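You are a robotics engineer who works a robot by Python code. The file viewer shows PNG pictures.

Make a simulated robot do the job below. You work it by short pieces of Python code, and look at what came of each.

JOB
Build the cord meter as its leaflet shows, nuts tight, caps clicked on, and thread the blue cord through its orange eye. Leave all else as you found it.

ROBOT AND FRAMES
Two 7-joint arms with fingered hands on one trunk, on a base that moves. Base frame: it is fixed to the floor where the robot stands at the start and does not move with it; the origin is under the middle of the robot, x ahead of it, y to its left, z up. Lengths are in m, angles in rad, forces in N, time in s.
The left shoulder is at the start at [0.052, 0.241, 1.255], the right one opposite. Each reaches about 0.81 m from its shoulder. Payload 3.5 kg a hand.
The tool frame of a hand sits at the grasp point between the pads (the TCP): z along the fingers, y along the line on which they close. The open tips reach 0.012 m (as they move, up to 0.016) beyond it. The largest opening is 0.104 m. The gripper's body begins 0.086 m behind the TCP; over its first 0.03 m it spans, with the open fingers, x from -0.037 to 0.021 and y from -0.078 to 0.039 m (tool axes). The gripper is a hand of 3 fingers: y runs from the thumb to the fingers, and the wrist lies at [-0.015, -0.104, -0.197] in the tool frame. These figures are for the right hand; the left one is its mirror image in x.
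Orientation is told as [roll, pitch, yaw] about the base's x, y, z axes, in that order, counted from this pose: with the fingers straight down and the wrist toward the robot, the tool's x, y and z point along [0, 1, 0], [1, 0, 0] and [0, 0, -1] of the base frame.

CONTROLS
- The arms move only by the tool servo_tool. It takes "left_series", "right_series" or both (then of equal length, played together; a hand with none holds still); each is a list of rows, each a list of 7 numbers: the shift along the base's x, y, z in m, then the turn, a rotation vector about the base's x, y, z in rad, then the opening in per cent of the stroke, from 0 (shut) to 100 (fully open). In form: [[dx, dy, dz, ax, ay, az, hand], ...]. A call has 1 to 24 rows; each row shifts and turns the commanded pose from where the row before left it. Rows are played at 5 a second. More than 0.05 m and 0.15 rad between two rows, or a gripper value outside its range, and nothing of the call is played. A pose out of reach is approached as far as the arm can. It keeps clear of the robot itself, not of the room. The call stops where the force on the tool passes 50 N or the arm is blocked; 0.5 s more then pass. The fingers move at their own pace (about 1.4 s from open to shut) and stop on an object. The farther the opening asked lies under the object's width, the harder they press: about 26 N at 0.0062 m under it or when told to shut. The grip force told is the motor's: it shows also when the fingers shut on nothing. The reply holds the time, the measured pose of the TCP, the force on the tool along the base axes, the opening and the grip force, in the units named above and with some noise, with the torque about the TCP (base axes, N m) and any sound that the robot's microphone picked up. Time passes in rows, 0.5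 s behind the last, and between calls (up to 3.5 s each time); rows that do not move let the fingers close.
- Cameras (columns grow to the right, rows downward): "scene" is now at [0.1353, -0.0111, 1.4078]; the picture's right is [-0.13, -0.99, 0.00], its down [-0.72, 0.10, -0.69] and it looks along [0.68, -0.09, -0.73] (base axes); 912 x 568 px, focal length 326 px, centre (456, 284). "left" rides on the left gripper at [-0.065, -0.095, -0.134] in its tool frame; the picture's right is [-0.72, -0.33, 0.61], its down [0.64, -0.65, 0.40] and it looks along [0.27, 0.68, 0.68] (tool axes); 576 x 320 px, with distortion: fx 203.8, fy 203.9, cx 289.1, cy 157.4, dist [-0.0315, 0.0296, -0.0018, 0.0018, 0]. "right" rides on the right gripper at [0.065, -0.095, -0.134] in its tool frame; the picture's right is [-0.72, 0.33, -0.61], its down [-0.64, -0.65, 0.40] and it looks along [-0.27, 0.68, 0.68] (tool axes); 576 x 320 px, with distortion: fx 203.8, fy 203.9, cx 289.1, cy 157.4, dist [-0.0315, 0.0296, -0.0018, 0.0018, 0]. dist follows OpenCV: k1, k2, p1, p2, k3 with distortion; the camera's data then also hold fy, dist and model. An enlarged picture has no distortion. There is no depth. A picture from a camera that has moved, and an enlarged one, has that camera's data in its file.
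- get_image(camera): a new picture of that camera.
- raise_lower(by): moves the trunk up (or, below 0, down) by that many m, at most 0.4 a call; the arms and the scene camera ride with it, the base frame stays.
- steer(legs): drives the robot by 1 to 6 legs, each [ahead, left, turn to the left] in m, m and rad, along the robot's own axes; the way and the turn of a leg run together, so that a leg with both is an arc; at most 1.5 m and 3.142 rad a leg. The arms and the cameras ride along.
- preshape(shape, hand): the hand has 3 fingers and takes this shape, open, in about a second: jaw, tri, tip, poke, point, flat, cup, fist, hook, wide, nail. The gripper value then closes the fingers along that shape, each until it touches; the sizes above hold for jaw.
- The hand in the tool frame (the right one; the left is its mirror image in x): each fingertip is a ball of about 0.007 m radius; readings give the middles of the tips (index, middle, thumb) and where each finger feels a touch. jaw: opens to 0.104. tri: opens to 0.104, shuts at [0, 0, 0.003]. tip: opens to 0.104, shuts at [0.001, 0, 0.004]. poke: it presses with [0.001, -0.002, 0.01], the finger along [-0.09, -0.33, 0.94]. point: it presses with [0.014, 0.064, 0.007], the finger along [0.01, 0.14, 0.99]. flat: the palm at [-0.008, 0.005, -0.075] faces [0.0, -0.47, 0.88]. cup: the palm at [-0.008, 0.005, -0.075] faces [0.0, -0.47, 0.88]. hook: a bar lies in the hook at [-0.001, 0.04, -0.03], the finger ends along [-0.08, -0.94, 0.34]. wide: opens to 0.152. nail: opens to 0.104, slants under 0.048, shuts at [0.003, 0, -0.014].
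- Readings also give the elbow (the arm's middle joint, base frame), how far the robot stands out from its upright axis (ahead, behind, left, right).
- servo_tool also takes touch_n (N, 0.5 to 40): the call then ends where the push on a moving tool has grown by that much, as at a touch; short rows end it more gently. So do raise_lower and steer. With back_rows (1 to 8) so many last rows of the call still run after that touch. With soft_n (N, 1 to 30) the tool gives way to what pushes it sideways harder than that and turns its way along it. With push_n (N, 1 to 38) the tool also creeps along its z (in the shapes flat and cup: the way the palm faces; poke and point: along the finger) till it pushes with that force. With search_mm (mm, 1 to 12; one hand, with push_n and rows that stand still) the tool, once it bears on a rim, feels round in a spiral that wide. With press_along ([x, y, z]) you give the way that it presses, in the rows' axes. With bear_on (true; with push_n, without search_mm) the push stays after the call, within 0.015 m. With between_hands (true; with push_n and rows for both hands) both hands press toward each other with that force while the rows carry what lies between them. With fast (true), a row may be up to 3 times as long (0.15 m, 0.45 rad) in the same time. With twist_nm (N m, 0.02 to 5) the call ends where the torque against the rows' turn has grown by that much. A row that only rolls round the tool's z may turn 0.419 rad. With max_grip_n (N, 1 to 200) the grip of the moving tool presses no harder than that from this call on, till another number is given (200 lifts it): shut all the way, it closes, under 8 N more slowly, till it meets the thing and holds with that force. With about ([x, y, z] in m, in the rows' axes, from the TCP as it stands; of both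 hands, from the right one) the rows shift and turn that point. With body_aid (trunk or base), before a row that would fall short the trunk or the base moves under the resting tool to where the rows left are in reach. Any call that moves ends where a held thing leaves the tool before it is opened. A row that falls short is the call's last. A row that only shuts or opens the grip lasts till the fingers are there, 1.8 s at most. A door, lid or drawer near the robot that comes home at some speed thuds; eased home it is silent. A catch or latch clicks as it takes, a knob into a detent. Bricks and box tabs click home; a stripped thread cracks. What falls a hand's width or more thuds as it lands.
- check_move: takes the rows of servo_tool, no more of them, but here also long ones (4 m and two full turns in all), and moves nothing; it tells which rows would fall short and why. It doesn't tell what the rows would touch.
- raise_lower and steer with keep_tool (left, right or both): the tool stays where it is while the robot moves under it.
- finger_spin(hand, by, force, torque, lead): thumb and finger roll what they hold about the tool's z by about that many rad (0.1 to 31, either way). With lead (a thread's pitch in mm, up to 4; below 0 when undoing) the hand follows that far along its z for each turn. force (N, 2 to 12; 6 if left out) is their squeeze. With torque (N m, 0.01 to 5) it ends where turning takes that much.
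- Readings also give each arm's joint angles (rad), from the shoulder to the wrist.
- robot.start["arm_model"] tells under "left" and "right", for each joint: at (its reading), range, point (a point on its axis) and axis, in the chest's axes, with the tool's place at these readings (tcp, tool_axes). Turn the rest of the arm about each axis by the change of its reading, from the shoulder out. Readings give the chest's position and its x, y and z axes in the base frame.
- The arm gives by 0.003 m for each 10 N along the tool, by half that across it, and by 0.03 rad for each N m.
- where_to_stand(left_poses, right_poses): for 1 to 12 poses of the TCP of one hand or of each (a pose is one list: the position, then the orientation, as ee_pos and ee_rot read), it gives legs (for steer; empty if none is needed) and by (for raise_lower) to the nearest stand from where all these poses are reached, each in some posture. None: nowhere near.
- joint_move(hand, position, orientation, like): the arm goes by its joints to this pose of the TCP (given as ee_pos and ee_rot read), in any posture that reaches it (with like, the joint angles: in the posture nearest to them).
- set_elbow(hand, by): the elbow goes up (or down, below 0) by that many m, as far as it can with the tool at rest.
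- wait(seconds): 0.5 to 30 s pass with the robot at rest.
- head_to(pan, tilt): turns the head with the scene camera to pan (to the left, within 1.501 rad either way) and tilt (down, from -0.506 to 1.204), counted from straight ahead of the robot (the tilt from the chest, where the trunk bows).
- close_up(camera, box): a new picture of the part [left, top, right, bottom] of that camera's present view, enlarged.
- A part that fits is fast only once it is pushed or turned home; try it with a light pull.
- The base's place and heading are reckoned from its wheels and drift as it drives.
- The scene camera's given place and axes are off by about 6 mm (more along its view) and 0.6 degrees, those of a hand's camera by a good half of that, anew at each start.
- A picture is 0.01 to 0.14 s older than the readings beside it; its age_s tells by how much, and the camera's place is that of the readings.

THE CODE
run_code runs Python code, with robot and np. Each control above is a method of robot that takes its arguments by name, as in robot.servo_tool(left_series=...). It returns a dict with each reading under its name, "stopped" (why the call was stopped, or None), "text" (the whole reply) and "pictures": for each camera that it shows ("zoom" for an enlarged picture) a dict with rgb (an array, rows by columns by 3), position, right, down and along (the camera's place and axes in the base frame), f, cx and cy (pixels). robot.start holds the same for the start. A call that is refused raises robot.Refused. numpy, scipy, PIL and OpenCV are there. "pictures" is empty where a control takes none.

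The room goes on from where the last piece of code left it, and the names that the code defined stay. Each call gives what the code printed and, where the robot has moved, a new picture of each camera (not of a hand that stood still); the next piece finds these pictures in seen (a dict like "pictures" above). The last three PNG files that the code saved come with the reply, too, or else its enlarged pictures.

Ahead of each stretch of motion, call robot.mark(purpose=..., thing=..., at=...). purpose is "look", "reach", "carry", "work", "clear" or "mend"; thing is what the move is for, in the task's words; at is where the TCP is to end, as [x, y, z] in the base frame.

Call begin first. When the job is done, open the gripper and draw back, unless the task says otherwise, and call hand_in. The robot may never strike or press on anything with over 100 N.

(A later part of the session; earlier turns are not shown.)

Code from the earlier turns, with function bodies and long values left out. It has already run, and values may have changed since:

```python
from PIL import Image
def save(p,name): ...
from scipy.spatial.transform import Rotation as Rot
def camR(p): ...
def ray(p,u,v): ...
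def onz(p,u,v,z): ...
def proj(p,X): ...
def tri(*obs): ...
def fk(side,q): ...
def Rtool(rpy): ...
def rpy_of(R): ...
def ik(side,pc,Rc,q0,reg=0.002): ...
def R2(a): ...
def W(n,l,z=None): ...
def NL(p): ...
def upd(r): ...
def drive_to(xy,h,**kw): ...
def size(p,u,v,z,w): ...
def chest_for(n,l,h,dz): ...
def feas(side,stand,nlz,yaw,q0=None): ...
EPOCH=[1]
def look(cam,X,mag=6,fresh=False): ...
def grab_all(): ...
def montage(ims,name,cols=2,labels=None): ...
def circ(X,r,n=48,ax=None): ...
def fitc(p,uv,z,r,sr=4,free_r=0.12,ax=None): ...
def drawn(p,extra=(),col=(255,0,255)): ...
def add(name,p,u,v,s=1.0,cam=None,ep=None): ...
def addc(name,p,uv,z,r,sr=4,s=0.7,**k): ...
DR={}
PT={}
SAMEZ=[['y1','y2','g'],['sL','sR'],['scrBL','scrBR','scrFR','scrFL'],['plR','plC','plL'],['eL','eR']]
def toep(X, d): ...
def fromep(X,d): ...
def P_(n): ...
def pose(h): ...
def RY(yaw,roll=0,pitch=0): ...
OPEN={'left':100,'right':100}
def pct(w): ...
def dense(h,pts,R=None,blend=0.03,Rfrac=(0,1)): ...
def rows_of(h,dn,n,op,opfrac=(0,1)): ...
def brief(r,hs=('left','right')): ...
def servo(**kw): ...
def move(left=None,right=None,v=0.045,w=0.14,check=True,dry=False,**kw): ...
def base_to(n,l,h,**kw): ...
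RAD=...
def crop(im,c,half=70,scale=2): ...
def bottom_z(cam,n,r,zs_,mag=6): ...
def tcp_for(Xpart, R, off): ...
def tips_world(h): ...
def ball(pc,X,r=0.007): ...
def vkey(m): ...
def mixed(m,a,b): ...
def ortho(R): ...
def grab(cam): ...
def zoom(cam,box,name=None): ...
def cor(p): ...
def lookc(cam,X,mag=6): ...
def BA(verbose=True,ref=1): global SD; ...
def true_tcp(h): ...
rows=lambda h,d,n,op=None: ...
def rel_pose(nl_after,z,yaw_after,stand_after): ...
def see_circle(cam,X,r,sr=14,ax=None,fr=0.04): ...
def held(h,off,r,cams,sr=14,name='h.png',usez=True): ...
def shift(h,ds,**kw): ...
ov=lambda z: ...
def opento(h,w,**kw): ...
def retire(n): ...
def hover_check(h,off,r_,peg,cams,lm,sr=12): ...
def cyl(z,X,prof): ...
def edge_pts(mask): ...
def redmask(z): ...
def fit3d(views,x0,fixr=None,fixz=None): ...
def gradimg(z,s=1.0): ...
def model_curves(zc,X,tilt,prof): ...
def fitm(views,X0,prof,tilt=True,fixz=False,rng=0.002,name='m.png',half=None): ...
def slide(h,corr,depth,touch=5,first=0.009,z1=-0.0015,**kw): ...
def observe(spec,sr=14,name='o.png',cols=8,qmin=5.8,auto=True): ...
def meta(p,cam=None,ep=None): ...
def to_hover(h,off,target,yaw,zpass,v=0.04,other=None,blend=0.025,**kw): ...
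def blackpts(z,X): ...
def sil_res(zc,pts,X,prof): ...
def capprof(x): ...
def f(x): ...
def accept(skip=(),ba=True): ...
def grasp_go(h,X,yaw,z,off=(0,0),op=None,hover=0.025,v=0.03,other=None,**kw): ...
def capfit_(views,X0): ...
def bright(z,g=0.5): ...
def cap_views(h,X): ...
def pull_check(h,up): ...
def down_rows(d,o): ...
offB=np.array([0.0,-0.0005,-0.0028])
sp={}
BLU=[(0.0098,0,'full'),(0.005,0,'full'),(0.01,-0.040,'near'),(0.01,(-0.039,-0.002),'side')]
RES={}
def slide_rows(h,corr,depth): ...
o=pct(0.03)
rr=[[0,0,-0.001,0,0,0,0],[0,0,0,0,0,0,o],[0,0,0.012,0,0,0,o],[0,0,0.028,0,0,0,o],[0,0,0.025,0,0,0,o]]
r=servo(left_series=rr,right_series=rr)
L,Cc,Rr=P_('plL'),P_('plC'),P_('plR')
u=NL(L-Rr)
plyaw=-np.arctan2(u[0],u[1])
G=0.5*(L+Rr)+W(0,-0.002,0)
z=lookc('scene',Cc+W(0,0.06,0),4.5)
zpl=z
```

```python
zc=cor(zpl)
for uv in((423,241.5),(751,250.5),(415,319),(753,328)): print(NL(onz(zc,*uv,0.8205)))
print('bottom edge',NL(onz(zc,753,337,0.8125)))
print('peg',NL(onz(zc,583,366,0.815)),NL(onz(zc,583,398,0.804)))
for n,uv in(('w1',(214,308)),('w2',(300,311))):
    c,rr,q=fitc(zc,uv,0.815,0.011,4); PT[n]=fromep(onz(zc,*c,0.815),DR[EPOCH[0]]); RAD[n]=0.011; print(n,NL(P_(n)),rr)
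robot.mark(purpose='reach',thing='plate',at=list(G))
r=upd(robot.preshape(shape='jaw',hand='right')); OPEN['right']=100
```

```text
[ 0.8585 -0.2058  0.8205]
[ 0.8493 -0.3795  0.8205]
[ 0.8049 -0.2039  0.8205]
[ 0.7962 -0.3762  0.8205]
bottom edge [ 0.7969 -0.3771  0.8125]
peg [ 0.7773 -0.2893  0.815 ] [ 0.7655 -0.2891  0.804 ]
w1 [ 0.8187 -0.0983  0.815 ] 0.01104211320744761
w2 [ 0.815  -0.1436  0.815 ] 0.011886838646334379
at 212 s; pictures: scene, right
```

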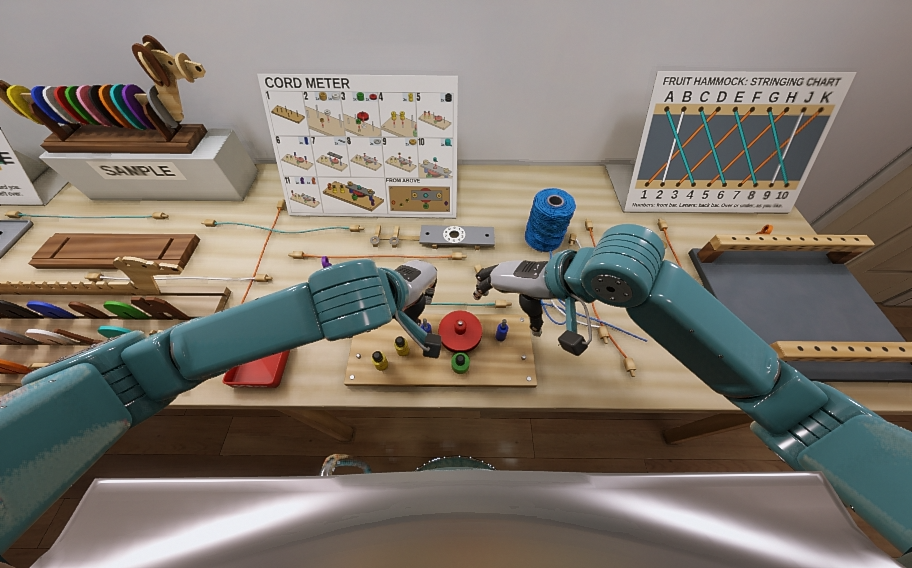

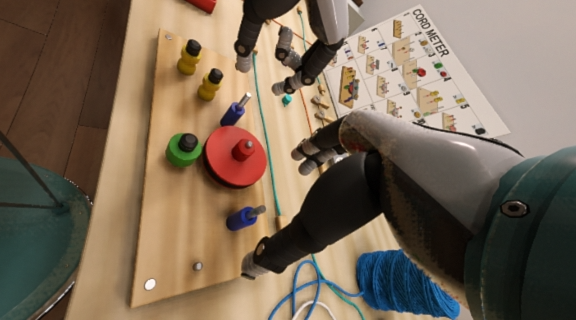

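```python
grab('right'); pt,_=true_tcp('right'); p=pose('right')[0]; G=0.5*(L+Rr)+W(0.0015,-0.001,0); G[2]=0.85; d=G-pt; q=pose('left')[0]
r=move(right=dict(pts=[p+d*[0.85,0.9,0]+[0,0,0.0],p+d],R=RY(plyaw),op=pct(0.064),Rfrac=(0,0.8),blend=0.05),left=dict(pts=[W(0.66,-0.07,0.93)],R=RY(-1.0)),v=0.04)
observe({'right':['plL','plC','plR','w1','w2','teal'],'left':['plL','w1','w2','teal','sL','sR','eL','scrFL','scrBL'],'scene':['sL','sR','scrFL','scrFR','w1','w2']})
L,Cc,Rr=P_('plL'),P_('plC'),P_('plR'); pt,Rt=true_tcp('right'); print(Rt.T@(L-pt),Rt.T@(Rr-pt),NL(P_('w1')),NL(P_('w2')))
```

```text
left joints allow a turn about the tool's z of : [2.793, -2.967]
right joints allow a turn about the tool's z of : [0.175, -0.698]
left NL [ 0.6605 -0.0714  0.9309] rpy [ 0.004  0.002 -0.997] F [0.3, 0.1, 0.0] T [0.01, 0.02, -0.01] w 0.031 g 0.0 el [0.4  0.19 1.15] q [0.962, 0.984, -1.091, 1.826, 1.36, -0.922, -0.297]
right NL [ 0.8289 -0.2939  0.8504] rpy [-0.007  0.003 -0.05 ] F [0.5, -0.1, -0.1] T [0.0, -0.02, 0.04] w 0.065 g 0.0 el [ 0.5  -0.45  1.12] q [1.1, -0.164, -1.033, 0.572, 0.269, -0.948, 0.89]
ep 9 [ 1.6  -2.91 -0.07 -0.05  0.09 -9.37] rms mm 0.11 worst [('eL', 'right', 0.36), ('y2', 'scene', 0.26), ('eR', 'scene', 0.23)]
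[ 0.0721 -0.0023  0.0304] [-0.0678 -0.0026  0.0314] [ 0.8179 -0.0986  0.816 ] [ 0.8156 -0.1434  0.8158]
at 217 s; pictures: scene, right, left, o.png
```

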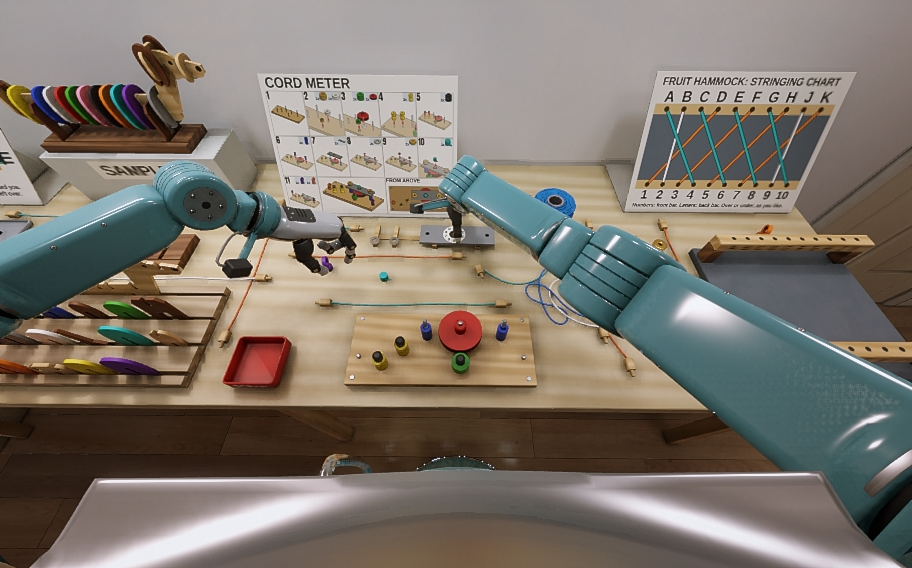

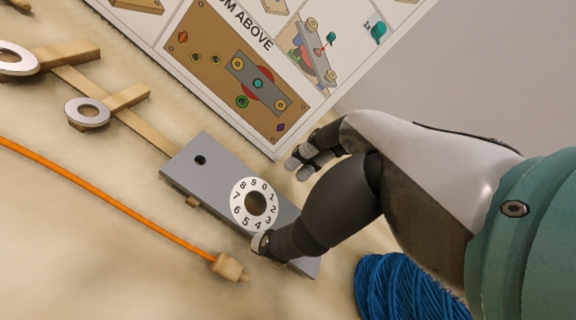

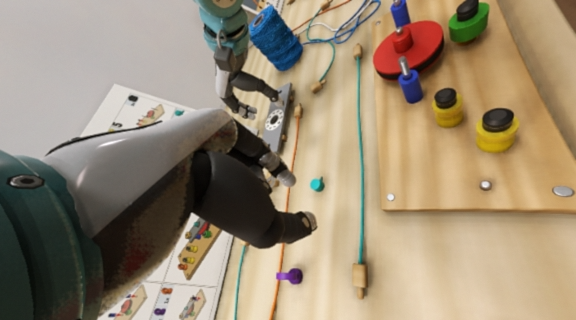

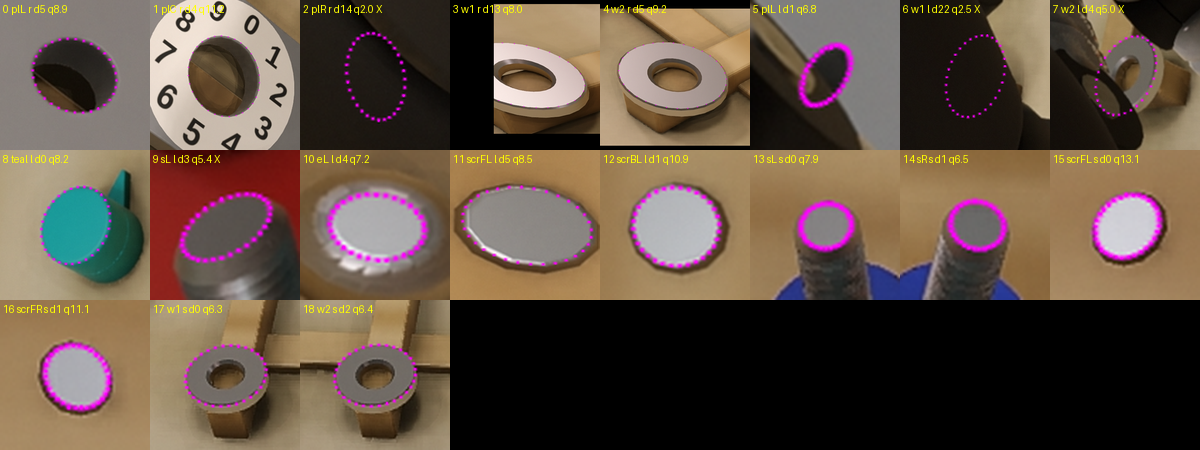

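```python
d=tcp_for(0.5*(L+Rr),Rt,(-0.0005,-0.0015))-pt; d[2]=0.8200-pt[2]; print(NL(d))
r=servo(right_series=[[d[0],d[1],d[2]*0.3,0,0,0,pct(0.063)],[0,0,d[2]*0.35,0,0,0,pct(0.063)],[0,0,d[2]*0.25,0,0,0,pct(0.063)],[0,0,d[2]*0.1,0,0,0,pct(0.063)]]); brief(r,['right'])
r=servo(right_series=[[0,0,0,0,0,0,0]]*3,max_grip_n=24); brief(r,['right']); print(r['right_fingertips'])
robot.mark(purpose='carry',thing='plate',at=list(P_('ax')+W(0,-0.007,0.003)))
r=servo(right_series=[[0,0,0.004,0,0,0,0],[0,0,0.008,0,0,0,0],list(W(-0.003,0,0.014))+[0,0,0,0]]); brief(r,['right'])
grab_all(); z1=lookc('right',Cc+[0,0,.026],2); z2=lookc('scene',Cc+[0,0,.026],6); z3=lookc('left',Cc+[0,0,.026],4)
montage([z1,drawn(z2).crop((168,124,744,444)),z3],'a1.png',3)
```

```text
[-0.0009  0.0025 -0.0314]
right joints allow a turn about the tool's z of : [0.0, -0.349]
right NL [ 0.8275 -0.2916  0.8194] rpy [-0.007  0.003 -0.05 ] F [0.7, -1.3, 0.4] T [-0.01, 0.02, 0.0] w 0.0641 g 0.1 el [ 0.49 -0.41  1.13] q [1.141, -0.307, -1.047, 0.213, 0.293, -0.728, 0.864]
left_mean force : [0.17, -0.13, -0.17]
right_mean force : [-0.04, -0.1, 0.03]
right_touch : [[0.0043, 0.0274, 0.0044], [-0.011, 0.0258, 0.0035], [0.0, -0.0272, 0.003]]
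right joints allow a turn about the tool's z of : [0.0, -0.349]
right NL [ 0.8274 -0.2917  0.8192] rpy [-0.007  0.003 -0.05 ] F [-1.2, -0.5, -0.8] T [0.02, -0.01, 0.06] w 0.0448 g 24.1 el [ 0.49 -0.41  1.13] q [1.141, -0.305, -1.047, 0.215, 0.293, -0.728, 0.864]
[[0.0052, 0.0313, 0.0039], [-0.012, 0.0311, 0.004], [0.0006, -0.0321, 0.0029]]
right_touch : [[0.0047, 0.0264, 0.0042], [-0.0105, 0.0255, 0.0041], [0.0005, -0.0273, 0.0026]]
right joints allow a turn about the tool's z of : [0.175, -0.524]
right NL [ 0.8252 -0.2903  0.8454] rpy [-0.007  0.001 -0.05 ] F [0.8, -0.2, -0.4] T [0.0, 0.02, -0.02] w 0.0446 g 23.9 el [ 0.5  -0.46  1.12] q [1.154, -0.133, -1.295, 0.586, 0.461, -0.918, 1.004]
at 221 s; pictures: scene, right, a1.png
```

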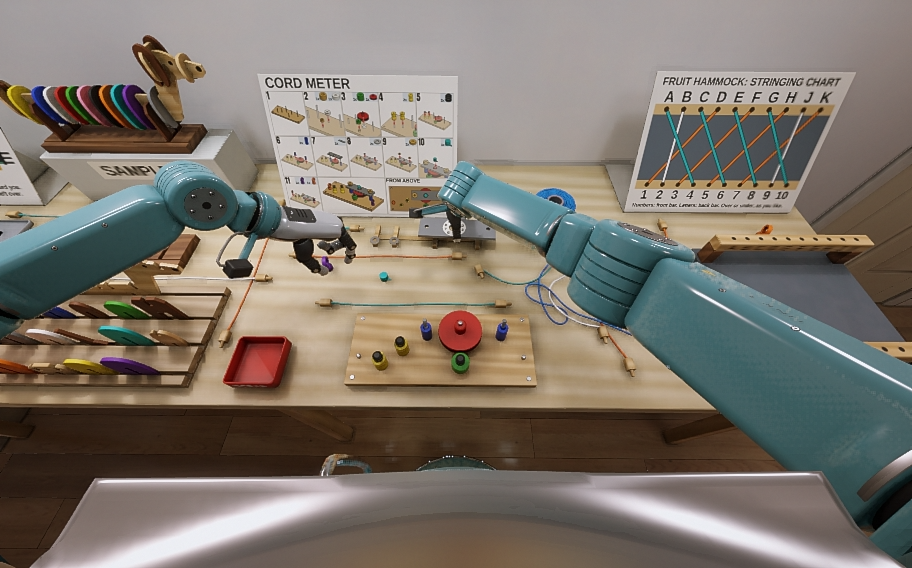

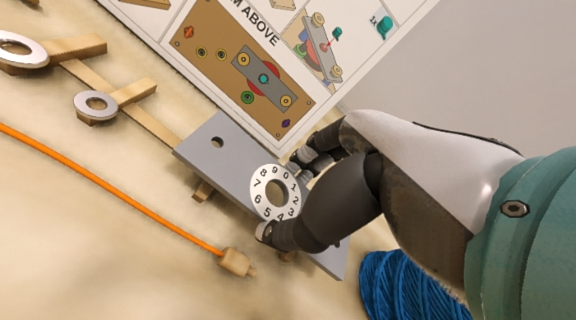

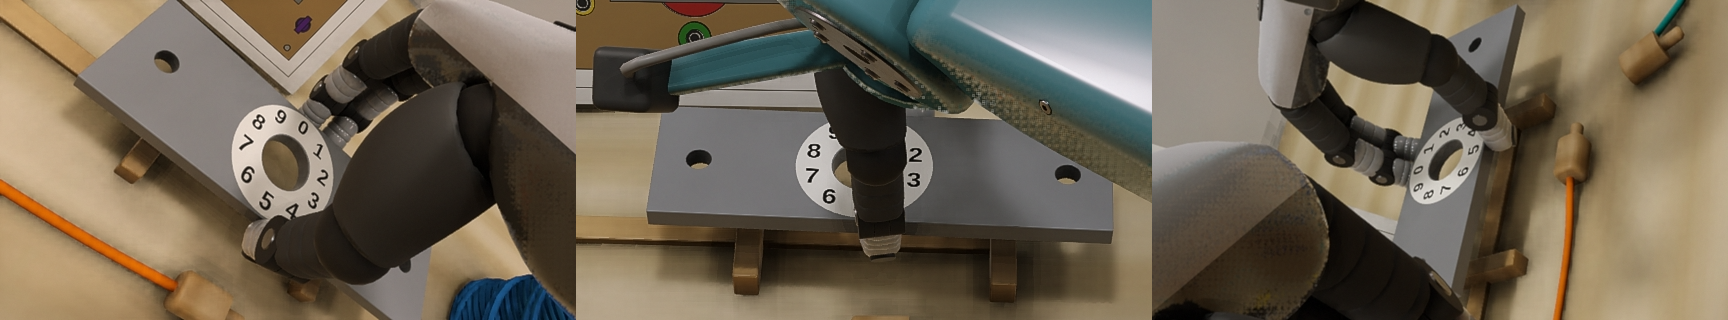

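```python
for n in('plL','plC','plR'): retire(n)
SAMEZ[3]=['plL_0','plC_0','plR_0']
SL,SR=P_('sL'),P_('sR'); u=NL(SL-SR); syaw=-np.arctan2(u[0],u[1]); print(syaw)
offP=np.array([-0.0005,-0.0008,-0.0008])
r=to_hover('right',offP,0.5*(SL+SR)+[0,0,0.012],syaw,0.925,blend=0.03)
observe({'right':['scrFL','eL','scrBL','scrBR','eR','scrFR','teal'],'left':['eL','scrFL','scrBL','teal','scrBR'],'scene':['scrFL','scrFR','eL','eR','scrBL']})
def holes():
    out={}; tiles=[];lab=[]
    for nm,S in(('L',SL),('R',SR)):
        ob=[]
        for cam in('right','left','scene'):
            s=see_circle(cam,np.r_[S[:2],pose('right')[0][2]+0.0008],0.0048,20 if cam!='scene' else 12)
            if s is None: continue
            tiles.append(s[4].resize((240,240))); lab.append(f'{nm} {cam} q{s[3]:.1f}')
            if s[3]>6.5: ob.append((s[0],*s[1]))
        out[nm]=ob
    montage(tiles,'h.png',6,lab); return out
H=holes()
for nm,S in(('L',SL),('R',SR)):
    if len(H[nm])>1: X,e=tri(*H[nm]); print(nm,'tri err',NL(S-X),e)
    for o in H[nm]: print('  ',o[0]['cam'],NL(S-onz(*o,true_tcp('right')[0][2]+0.0008)))
```

```text
-0.024775132024700386
right_touch : [[0.0049, 0.0268, 0.0039], [-0.0114, 0.0269, 0.0042], [0.0002, -0.0278, 0.0035]]
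right joints allow a turn about the tool's z of : [0.349, -4.363]
right NL [ 0.5719 -0.2989  0.8955] rpy [ 0.001  0.002 -0.023] F [-1.2, 0.2, -0.9] T [-0.01, 0.02, -0.01] w 0.044 g 24.5 el [ 0.47 -0.59  1.07] q [0.967, 0.325, -1.515, 2.049, 0.257, -1.742, 1.571]
drop scrBR left 2.15
ep 9 [ 1.67 -2.85 -0.09 -0.05  0.08 -9.38] rms mm 0.11 worst [('eL', 'right', 0.36), ('y2', 'scene', 0.26), ('eR', 'scene', 0.23)]
L tri err [-0.0014  0.0001 -0.0115] [0.0001, 0.0001, 0.0001]
   right [-0.0016  0.0001 -0.0112]
   left [-0.0014  0.0004 -0.0112]
   scene [-0.0017  0.0001 -0.0112]
at 223 s; pictures: scene, right, o.png, h.png
```

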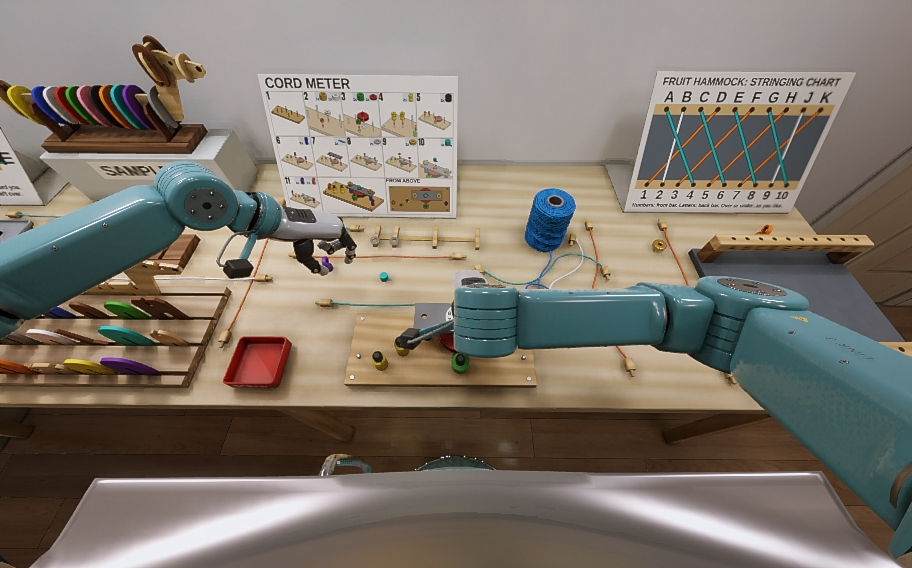

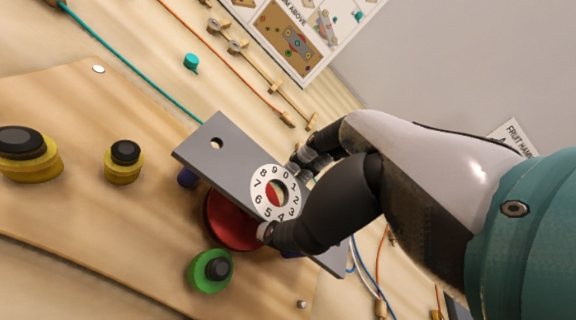

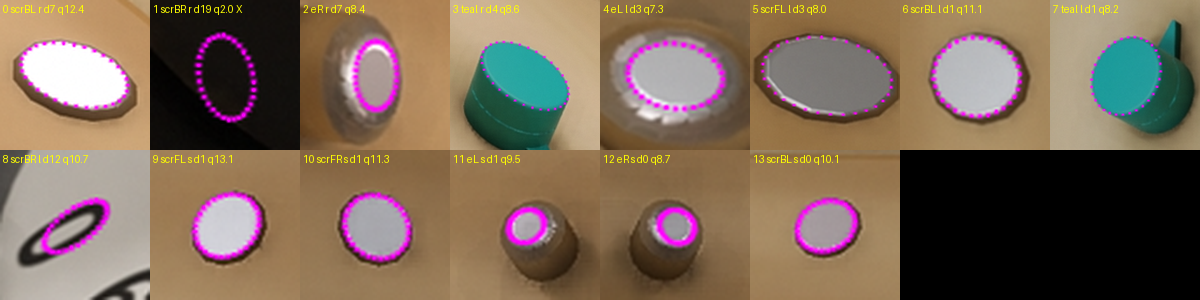

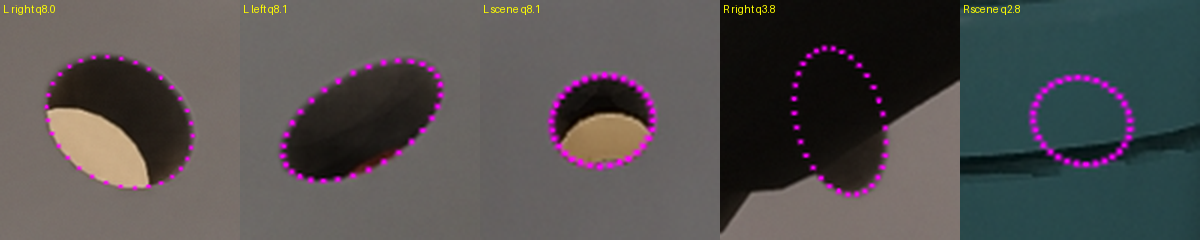

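```python
XL,_=tri(*H['L']); zt=XL[2]
ob=[];tiles=[]
for cam in('right','left'):
    s=see_circle(cam,np.r_[P_('ax')[:2],zt],0.0122,16); ob.append((s[0],*s[1])); tiles.append(s[4]); print(cam,s[3],NL(P_('ax')-onz(s[0],*s[1],zt)))
XC,e=tri(*ob); print('C',NL(P_('ax')-XC),e,XC[2]-zt)
s=see_circle('right',np.r_[SR[:2],zt],0.0048,20); print('R',NL(SR-onz(s[0],*s[1],zt))); tiles.append(s[4])
montage(tiles,'h.png',3)
```

```text
right 11.013097425669882 [-0.001   0.0003 -0.0357]
left 10.47799467165314 [-0.001   0.0003 -0.0357]
C [-0.001   0.0004 -0.0356] [0.0, 0.0] -4.6564629104794975e-05
R [ 0.0001  0.0002 -0.0115]
at 223 s; pictures: h.png
```

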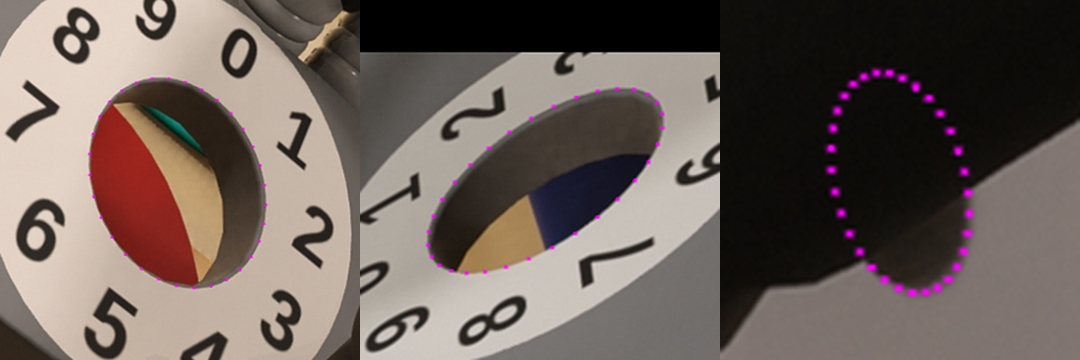

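```python
rr=slide_rows('right',W(-0.0008,0.0002),0.031); rr[0][5]=0.009
r=servo(right_series=rr,touch_n=5); brief(r,['right'])
grab_all(); z1=lookc('right',P_('ax'),2); z3=lookc('left',P_('ax'),2.5); montage([z1,z3],'a1.png')
```

```text
right_touch : [[0.0043, 0.0264, 0.0038], [-0.011, 0.0272, 0.0035], [-0.0007, -0.0268, 0.0027]]
right joints allow a turn about the tool's z of : [0.524, -1.396]
right NL [ 0.5712 -0.298   0.8646] rpy [ 0.     0.004 -0.014] F [-0.1, 0.7, -0.8] T [0.0, 0.0, 0.01] w 0.044 g 24.2 el [ 0.46 -0.59  1.06] q [0.937, 0.328, -1.566, 1.983, 0.209, -1.658, 1.588]
at 225 s; pictures: scene, right, a1.png
```

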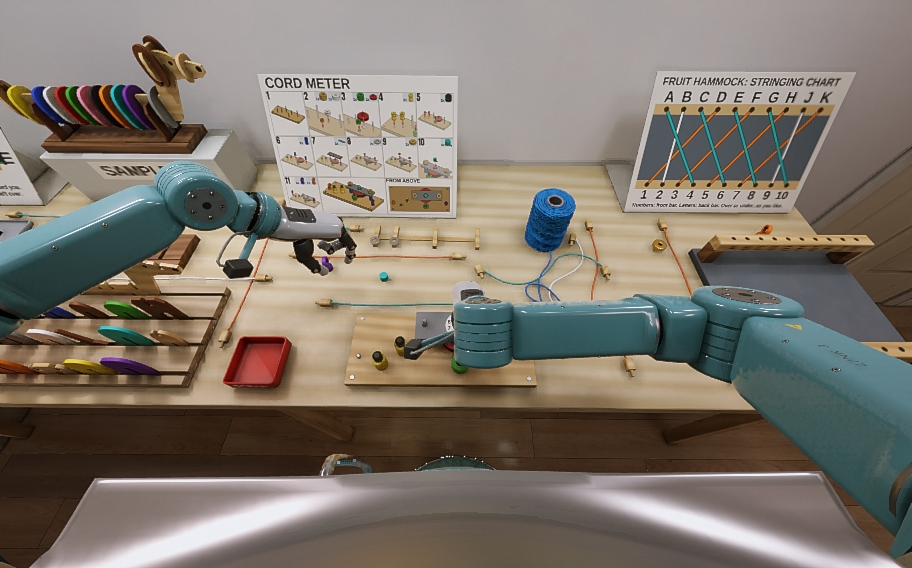

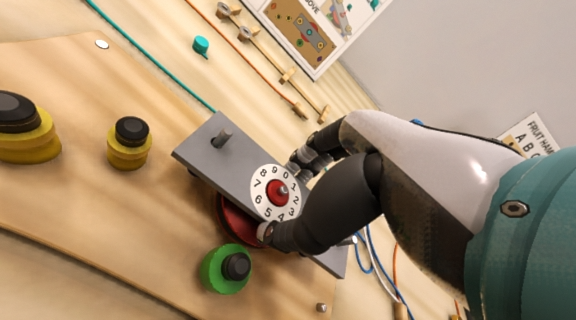

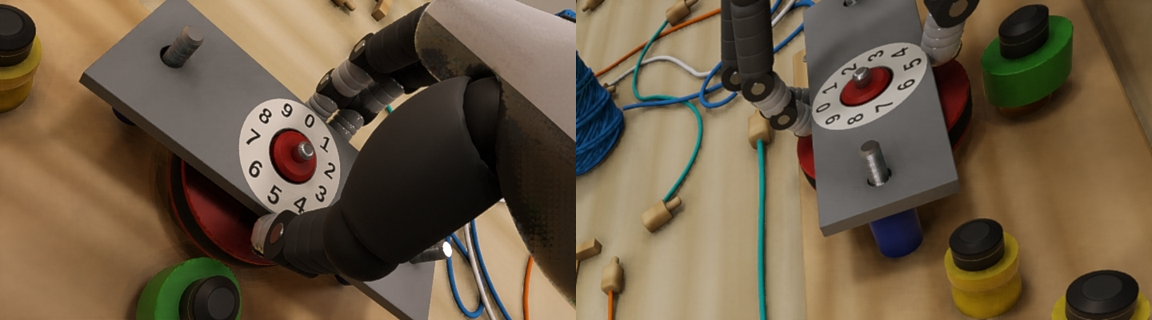

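```python
zc=cor(zpl); print('long bar',NL(onz(zc,260,288,0.804)),NL(onz(zc,260,302,0.804)),NL(onz(zc,260,306,0.8)))
p=pose('right')[0]
robot.mark(purpose='clear',thing='plate',at=list(p+[0,0,0.04]))
o=pct(0.059); r=servo(right_series=[[0,0,-0.001,0,0,0,0],[0,0,0,0,0,0,o],[0,0,0.012,0,0,0,o],[0,0,0.028,0,0,0,o]])
grab('scene'); 
for n,g_ in(('nut2',W(0.630,-0.758,0.81)),('nut1',W(0.806,-0.765,0.81))):
    z=lookc('scene',g_); save(z,n+'.png'); globals()['z'+n]=z
w1=P_('w1')
robot.mark(purpose='reach',thing='washer',at=list(w1))
r=move(right=dict(pts=[p+[0,0,0.085],W(0.625,-0.72,0.945)],R=RY(0.6),Rfrac=(0.1,1),blend=0.04),left=dict(pts=[np.r_[w1[:2],0.925]],R=RY(-1.15),op=pct(0.032)))
r=upd(robot.raise_lower(by=-0.06)); brief(r); print(r['chest position'])
observe({'left':['w1','w2','teal','scrBL'],'scene':['sL','sR','scrFL','scrFR','eL','w1','w2']})
```

```text
long bar [ 0.8419 -0.1181  0.804 ] [ 0.8321 -0.1191  0.804 ] [ 0.8328 -0.1183  0.8   ]
left joints allow a turn about the tool's z of : [0.0, -2.443]
right joints allow a turn about the tool's z of : [0.175, -2.618]
left NL [ 0.818  -0.0997  0.9268] rpy [-0.003  0.004 -1.154] F [0.0, -0.1, -0.4] T [-0.01, 0.0, 0.02] w 0.0327 g 0.0 el [0.52 0.04 1.16] q [1.25, 0.368, -1.037, 0.688, 1.593, -1.14, -1.052]
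right NL [ 0.6255 -0.7185  0.945 ] rpy [ 0.006 -0.004  0.6  ] F [0.3, 1.0, 1.0] T [-0.01, 0.01, -0.01] w 0.0593 g 0.0 el [ 0.28 -0.82  1.23] q [1.059, 1.485, -1.314, 1.695, 1.859, -0.663, -0.62]
left NL [ 0.8175 -0.0988  0.8663] rpy [-0.003  0.006 -1.153] F [0.1, 0.0, 0.0] T [0.0, 0.02, 0.0] w 0.0327 g 0.0 el [0.51 0.04 1.05] q [1.1, 0.319, -0.553, 0.876, 1.159, -1.328, -0.993]
right NL [ 0.6247 -0.7193  0.8846] rpy [ 0.    -0.007  0.597] F [-1.2, -0.4, -0.7] T [0.03, -0.01, 0.0] w 0.0593 g 0.1 el [ 0.28 -0.82  1.18] q [0.623, 1.529, -0.845, 1.756, 1.843, -0.651, -0.609]
[0.2887, -0.2259, 1.201]
ep 9 [ 1.63 -2.81 -0.09 -0.04  0.09 -9.35] rms mm 0.1 worst [('eL', 'right', 0.36), ('y2', 'scene', 0.26), ('eR', 'scene', 0.23)]
at 232 s; pictures: scene, right, left, nut2.png, nut1.png, o.png
```

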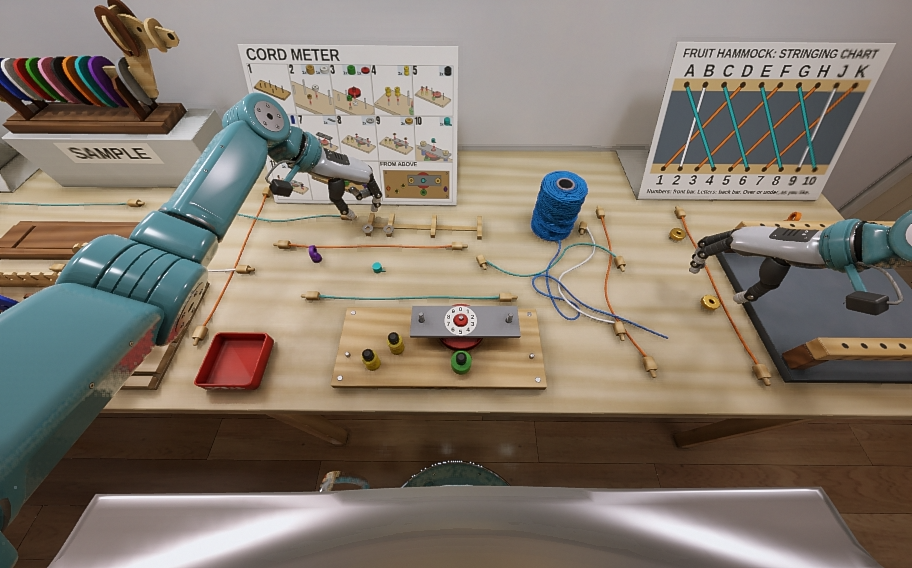

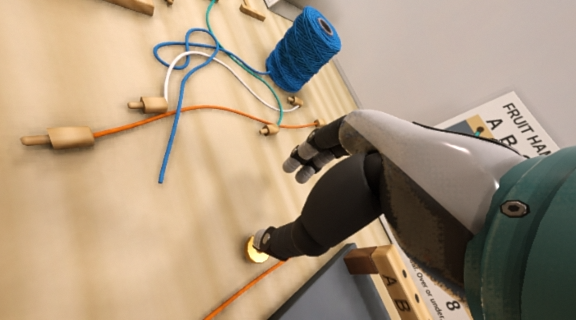

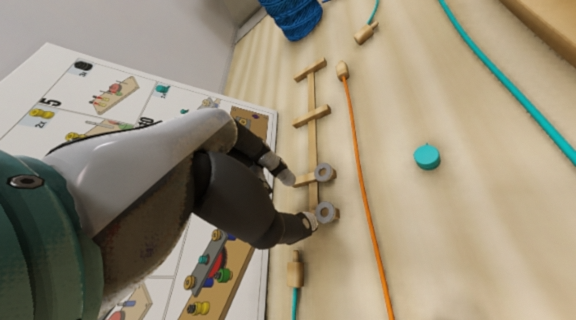

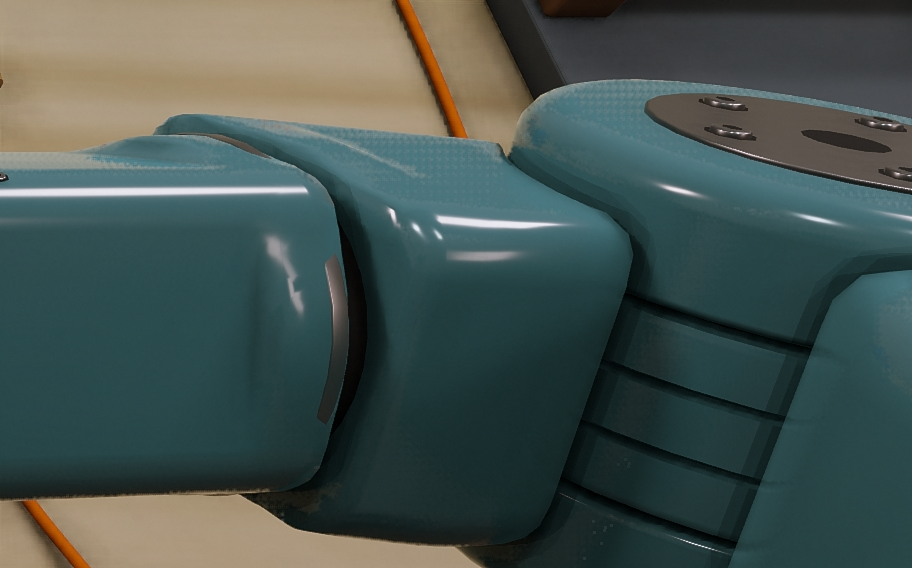

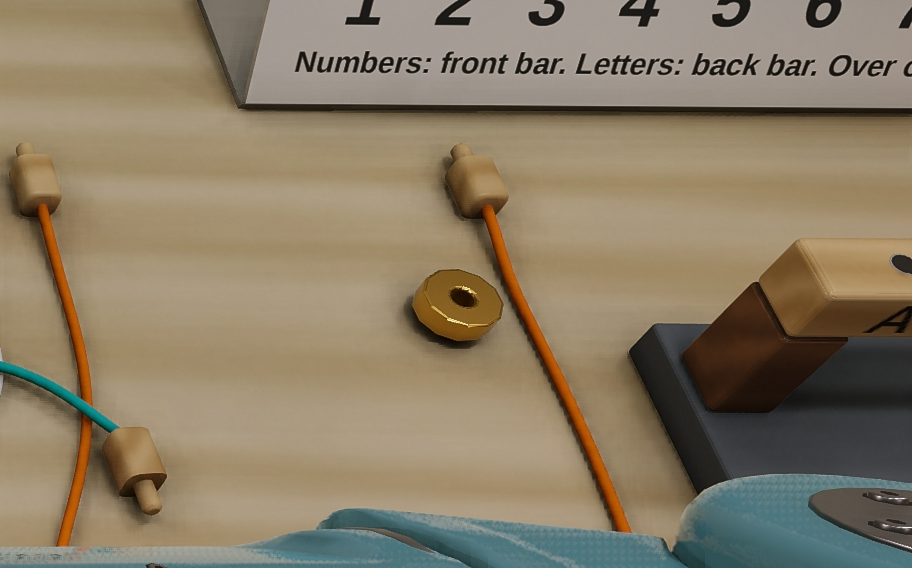

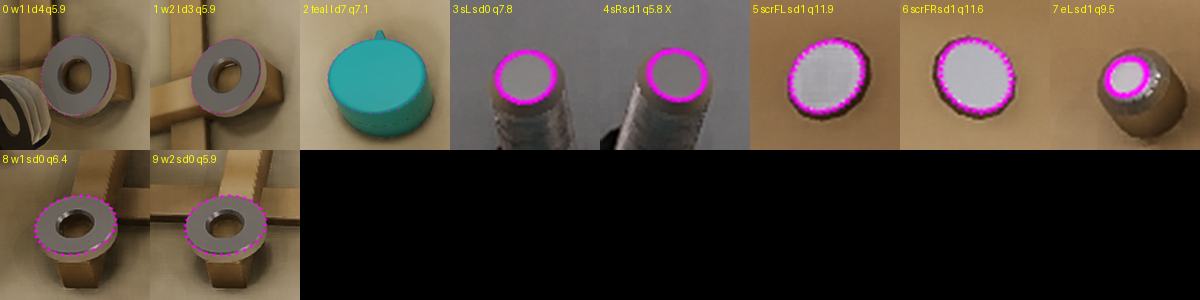

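```python
w1=P_('w1'); print(NL(w1)); WASH=[(0.011,0,'full'),(0.005,0,'full'),(0.011,-0.004,'near')]
for n in('w1','w2'):
    X,_=fitm([lookc('left',P_(n)),lookc('scene',P_(n))],P_(n),WASH,tilt=False,rng=0.0007,name=n+'.png')
pt,Rt=true_tcp('left'); q=pose('left')[0]
for yaw in(-1.35,-1.25,-1.15):
    Rn=RY(yaw); d=tcp_for(w1,Rn,(-0.0002,-0.001))-pt; d[2]=w1[2]-0.002+0.0033-pt[2]
    c=robot.check_move(left_series=[list(d)+list(Rot.from_matrix(Rn@pose('left')[1].T).as_rotvec())+[30]])['text']; print(yaw,c[:60])
    if 'every row' in c: break
r=move(left=dict(pts=[q+[d[0],d[1],-0.02],q+d],R=Rn,Rfrac=(0,0.5),op=pct(0.031),blend=0.012),v=0.018); print(r['left_fingertips'])
grab_all(); montage([lookc('left',w1,4),drawn(lookc('scene',w1)).crop((312,204,600,364)).resize((576,320),Image.LANCZOS)],'a1.png')
```

```text
[ 0.818  -0.0985  0.8161]
fit NL [ 0.8187 -0.0984  0.8155] axis NL [0. 0. 1.] q 5.29
fit NL [ 0.8157 -0.1435  0.8161] axis NL [0. 0. 1.] q 5.32
-1.35 every row is in reach
left fingertips at the last pose, as n
left joints allow a turn about the tool's z of : [0.0, 0.0]
left NL [ 0.8182 -0.0999  0.8169] rpy [ 0.002 -0.008 -1.345] F [-0.4, 0.1, -0.4] T [-0.08, -0.02, 0.0] w 0.0323 g 0.0 el [ 0.54 -0.01  1.1 ] q [1.278, 0.138, -0.466, 0.23, 1.161, -1.274, -1.548]
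[[-0.0009, 0.0216, 0.0043], [0.009, -0.0035, -0.0466], [0.0005, -0.0228, 0.0027]]
at 233 s; pictures: scene, left, w1.png, w2.png, a1.png
```

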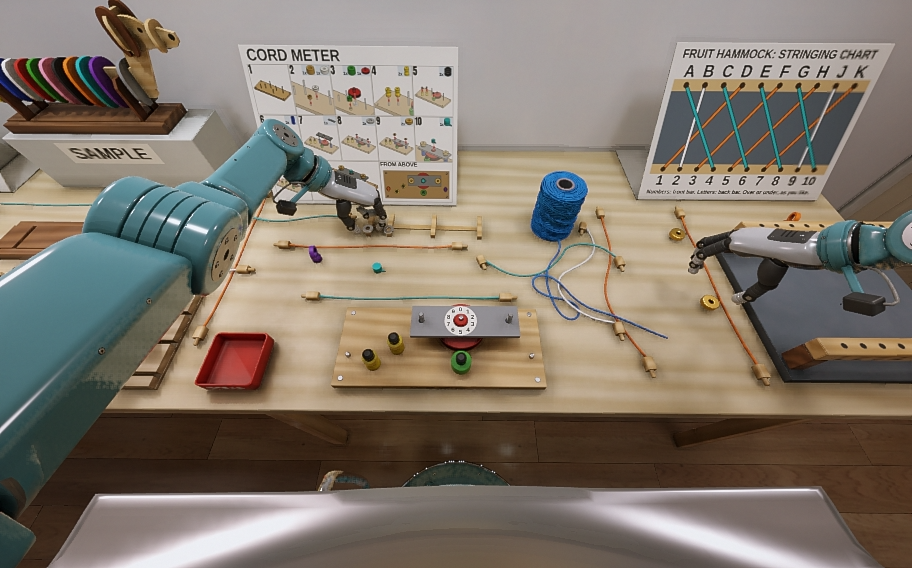

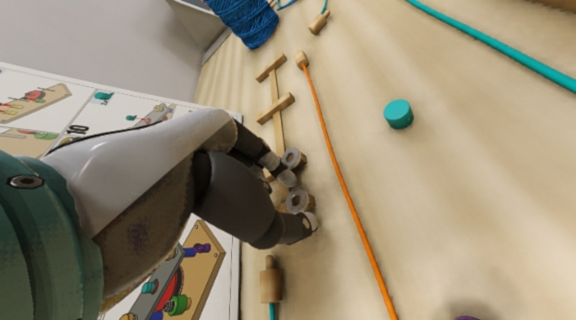

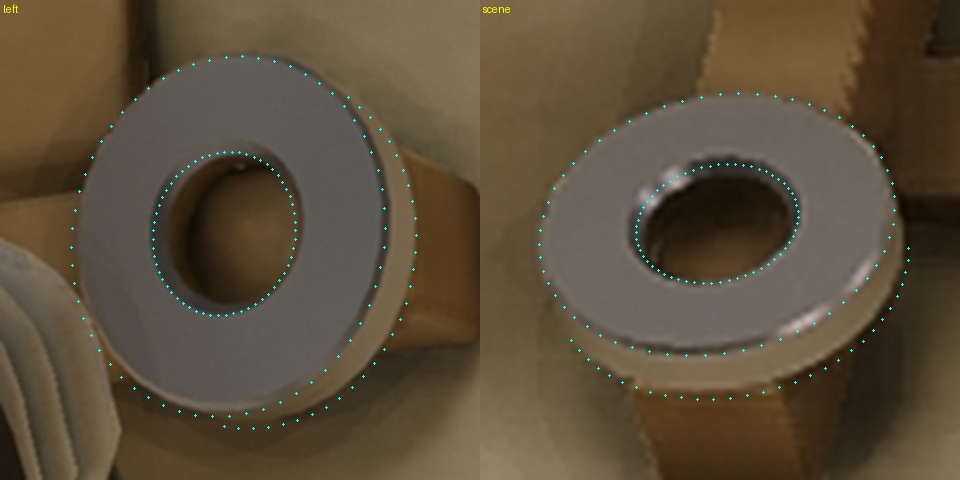

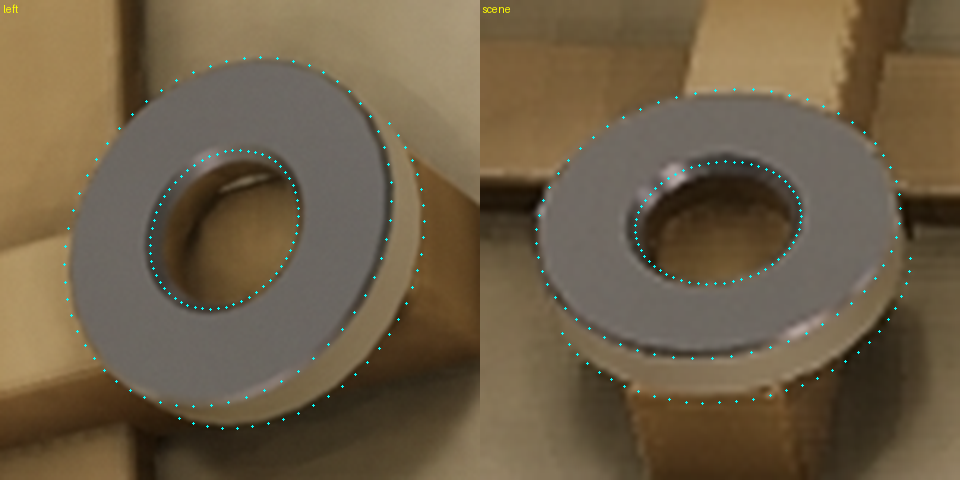

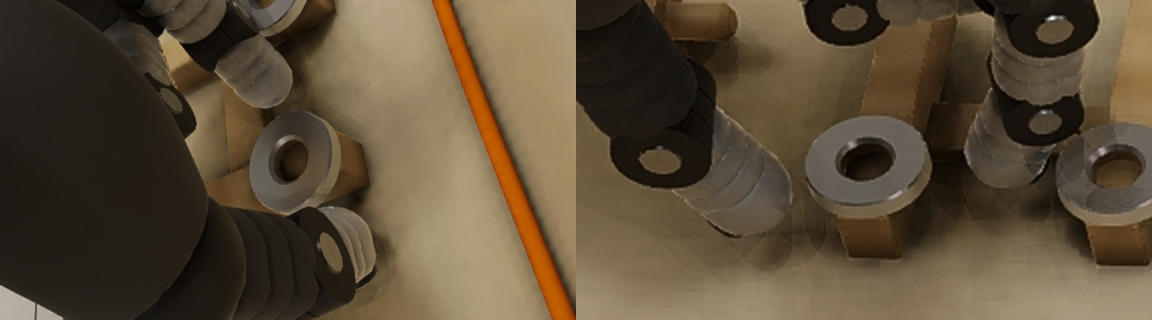

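```python
r=servo(left_series=[[0,0,0,0,0,0,0]]*3,max_grip_n=8); brief(r,['left']); print(r['left_fingertips'])
retire('w1')
robot.mark(purpose='carry',thing='washer',at=list(P_('sR')-[0,0,0.01]))
r=servo(left_series=[[0,0,0.004,0,0,0,0],[0,0,0.008,0,0,0,0],list(W(-0.005,0,0.016))+[0,0,0,0]]); brief(r,['left'])
grab_all(); pt,Rt=true_tcp('left'); WASH=[(0.0107,0,'full'),(0.005,0,'full'),(0.011,-0.0035,'near')]
Xg=pt+Rt@[0,-0.001,0.001]; X,up=fitm([lookc('left',Xg),lookc('scene',Xg)],Xg,WASH,rng=0.0021); offW=Rt.T@(X-pt); print(offW,Rt.T@up)
```

```text
left_mean force : [0.01, 0.06, 0.06]
left_touch : [[-0.0012, 0.0095, 0.0045], None, [0.0005, -0.0108, 0.0031]]
right_mean force : [0.04, 0.1, -0.29]
left joints allow a turn about the tool's z of : [0.0, 0.0]
left NL [ 0.8183 -0.1     0.8171] rpy [ 0.002 -0.006 -1.345] F [0.3, 0.3, 0.3] T [0.01, 0.0, -0.01] w 0.0177 g 7.9 el [ 0.54 -0.01  1.1 ] q [1.278, 0.138, -0.466, 0.232, 1.161, -1.274, -1.545]
[[-0.0004, 0.0137, 0.0037], [0.0088, -0.0032, -0.0558], [-0.0006, -0.0171, 0.0018]]
left_touch : [[-0.0011, 0.0091, 0.0042], None, [0.0003, -0.0119, 0.0024]]
left joints allow a turn about the tool's z of : [0.0, -2.793]
left NL [ 0.8124 -0.0991  0.8458] rpy [ 0.004 -0.005 -1.351] F [-0.5, 0.4, -0.7] T [-0.03, -0.01, -0.03] w 0.0177 g 8.0 el [0.53 0.02 1.07] q [1.175, 0.251, -0.564, 0.614, 1.23, -1.361, -1.321]
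fit NL [ 0.8133 -0.0982  0.8444] axis NL [-0.0556  0.0116  0.9984] q 4.2
[-0.0001 -0.0004 -0.0005] [-0.0492 -0.0198 -0.9986]
at 237 s; pictures: scene, left, m.png
```

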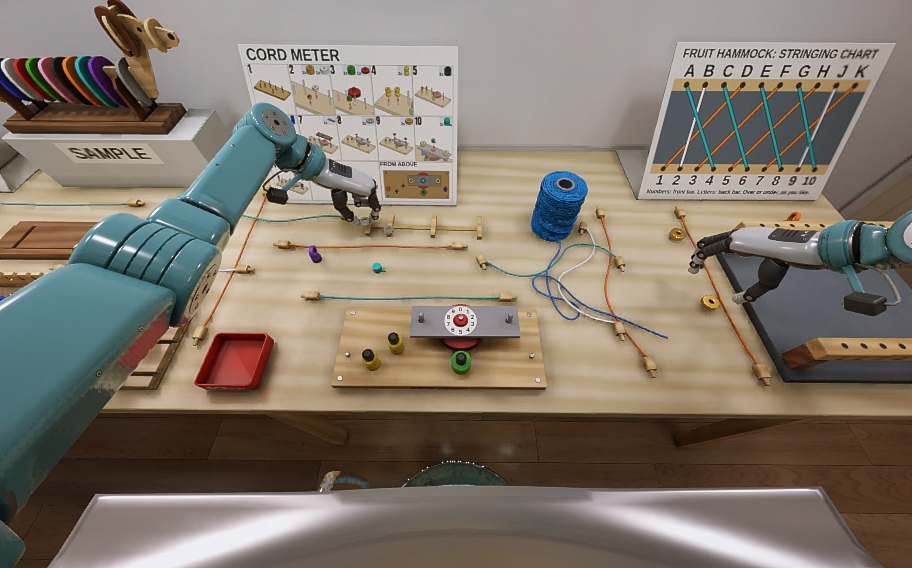

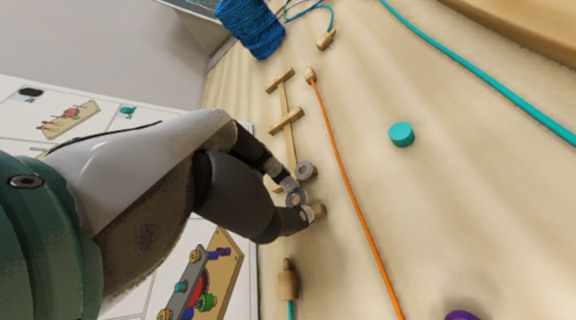

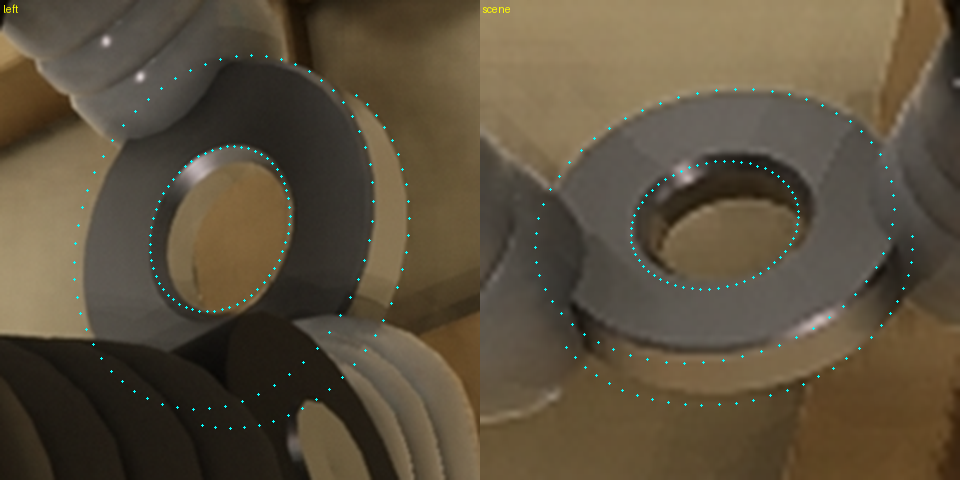

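```python
offW=np.array([0.0002,-0.0006,0.0003])
def carry(h,off,target,yaw,zpass,v=0.04,other=None):
    pt,_=true_tcp(h); Rn=RY(yaw); p=pose(h)[0]; d=target-Rn@off-pt
    a=p+d*[0.15,0.15,0]; a[2]=max(zpass-0.015,p[2]+0.01); b=p+d*[0.9,0.9,0]; b[2]=zpass
    sp={h:dict(pts=[a,b,p+d+[0,0,0.008],p+d],R=Rn,Rfrac=(0.1,0.85),blend=0.03)}
    if other: sp['left' if h=='right' else 'right']=other
    return move(v=v,**sp)
r=carry('left',offW,P_('sR')+[0,0,0.008],-1.25,0.925)
observe({'scene':['scrFL','scrFR','eR','scrBR'],'left':['scrFR','eR','scrBR','sL']},sr=12)
pt,Rt=true_tcp('left'); Xg=pt+Rt@offW
X,up=fitm([lookc('left',Xg),lookc('scene',Xg)],Xg,WASH,rng=0.0021); print('err',NL(P_('sR')-X))
```

```text
left_touch : [[-0.0012, 0.0089, 0.0038], None, [0.0, -0.0106, 0.0037]]
left joints allow a turn about the tool's z of : [2.269, -1.222]
left NL [ 0.5693 -0.3698  0.8948] rpy [-0.002  0.    -1.253] F [0.0, 0.0, -0.9] T [-0.03, -0.01, -0.03] w 0.0177 g 8.5 el [ 0.46 -0.03  0.97] q [0.796, 0.106, -0.984, 1.901, 0.703, -1.459, 0.009]
ep 9 [ 1.6  -2.78 -0.11 -0.02  0.09 -9.43] rms mm 0.11 worst [('eR', 'left', 0.44), ('eL', 'right', 0.35), ('y2', 'scene', 0.27)]
fit NL [ 0.5693 -0.3693  0.8954] axis NL [-0.0042  0.0178  0.9998] q 5.01
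err [-0.0003  0.0008 -0.0098]
at 240 s; pictures: scene, left, o.png, m.png
```

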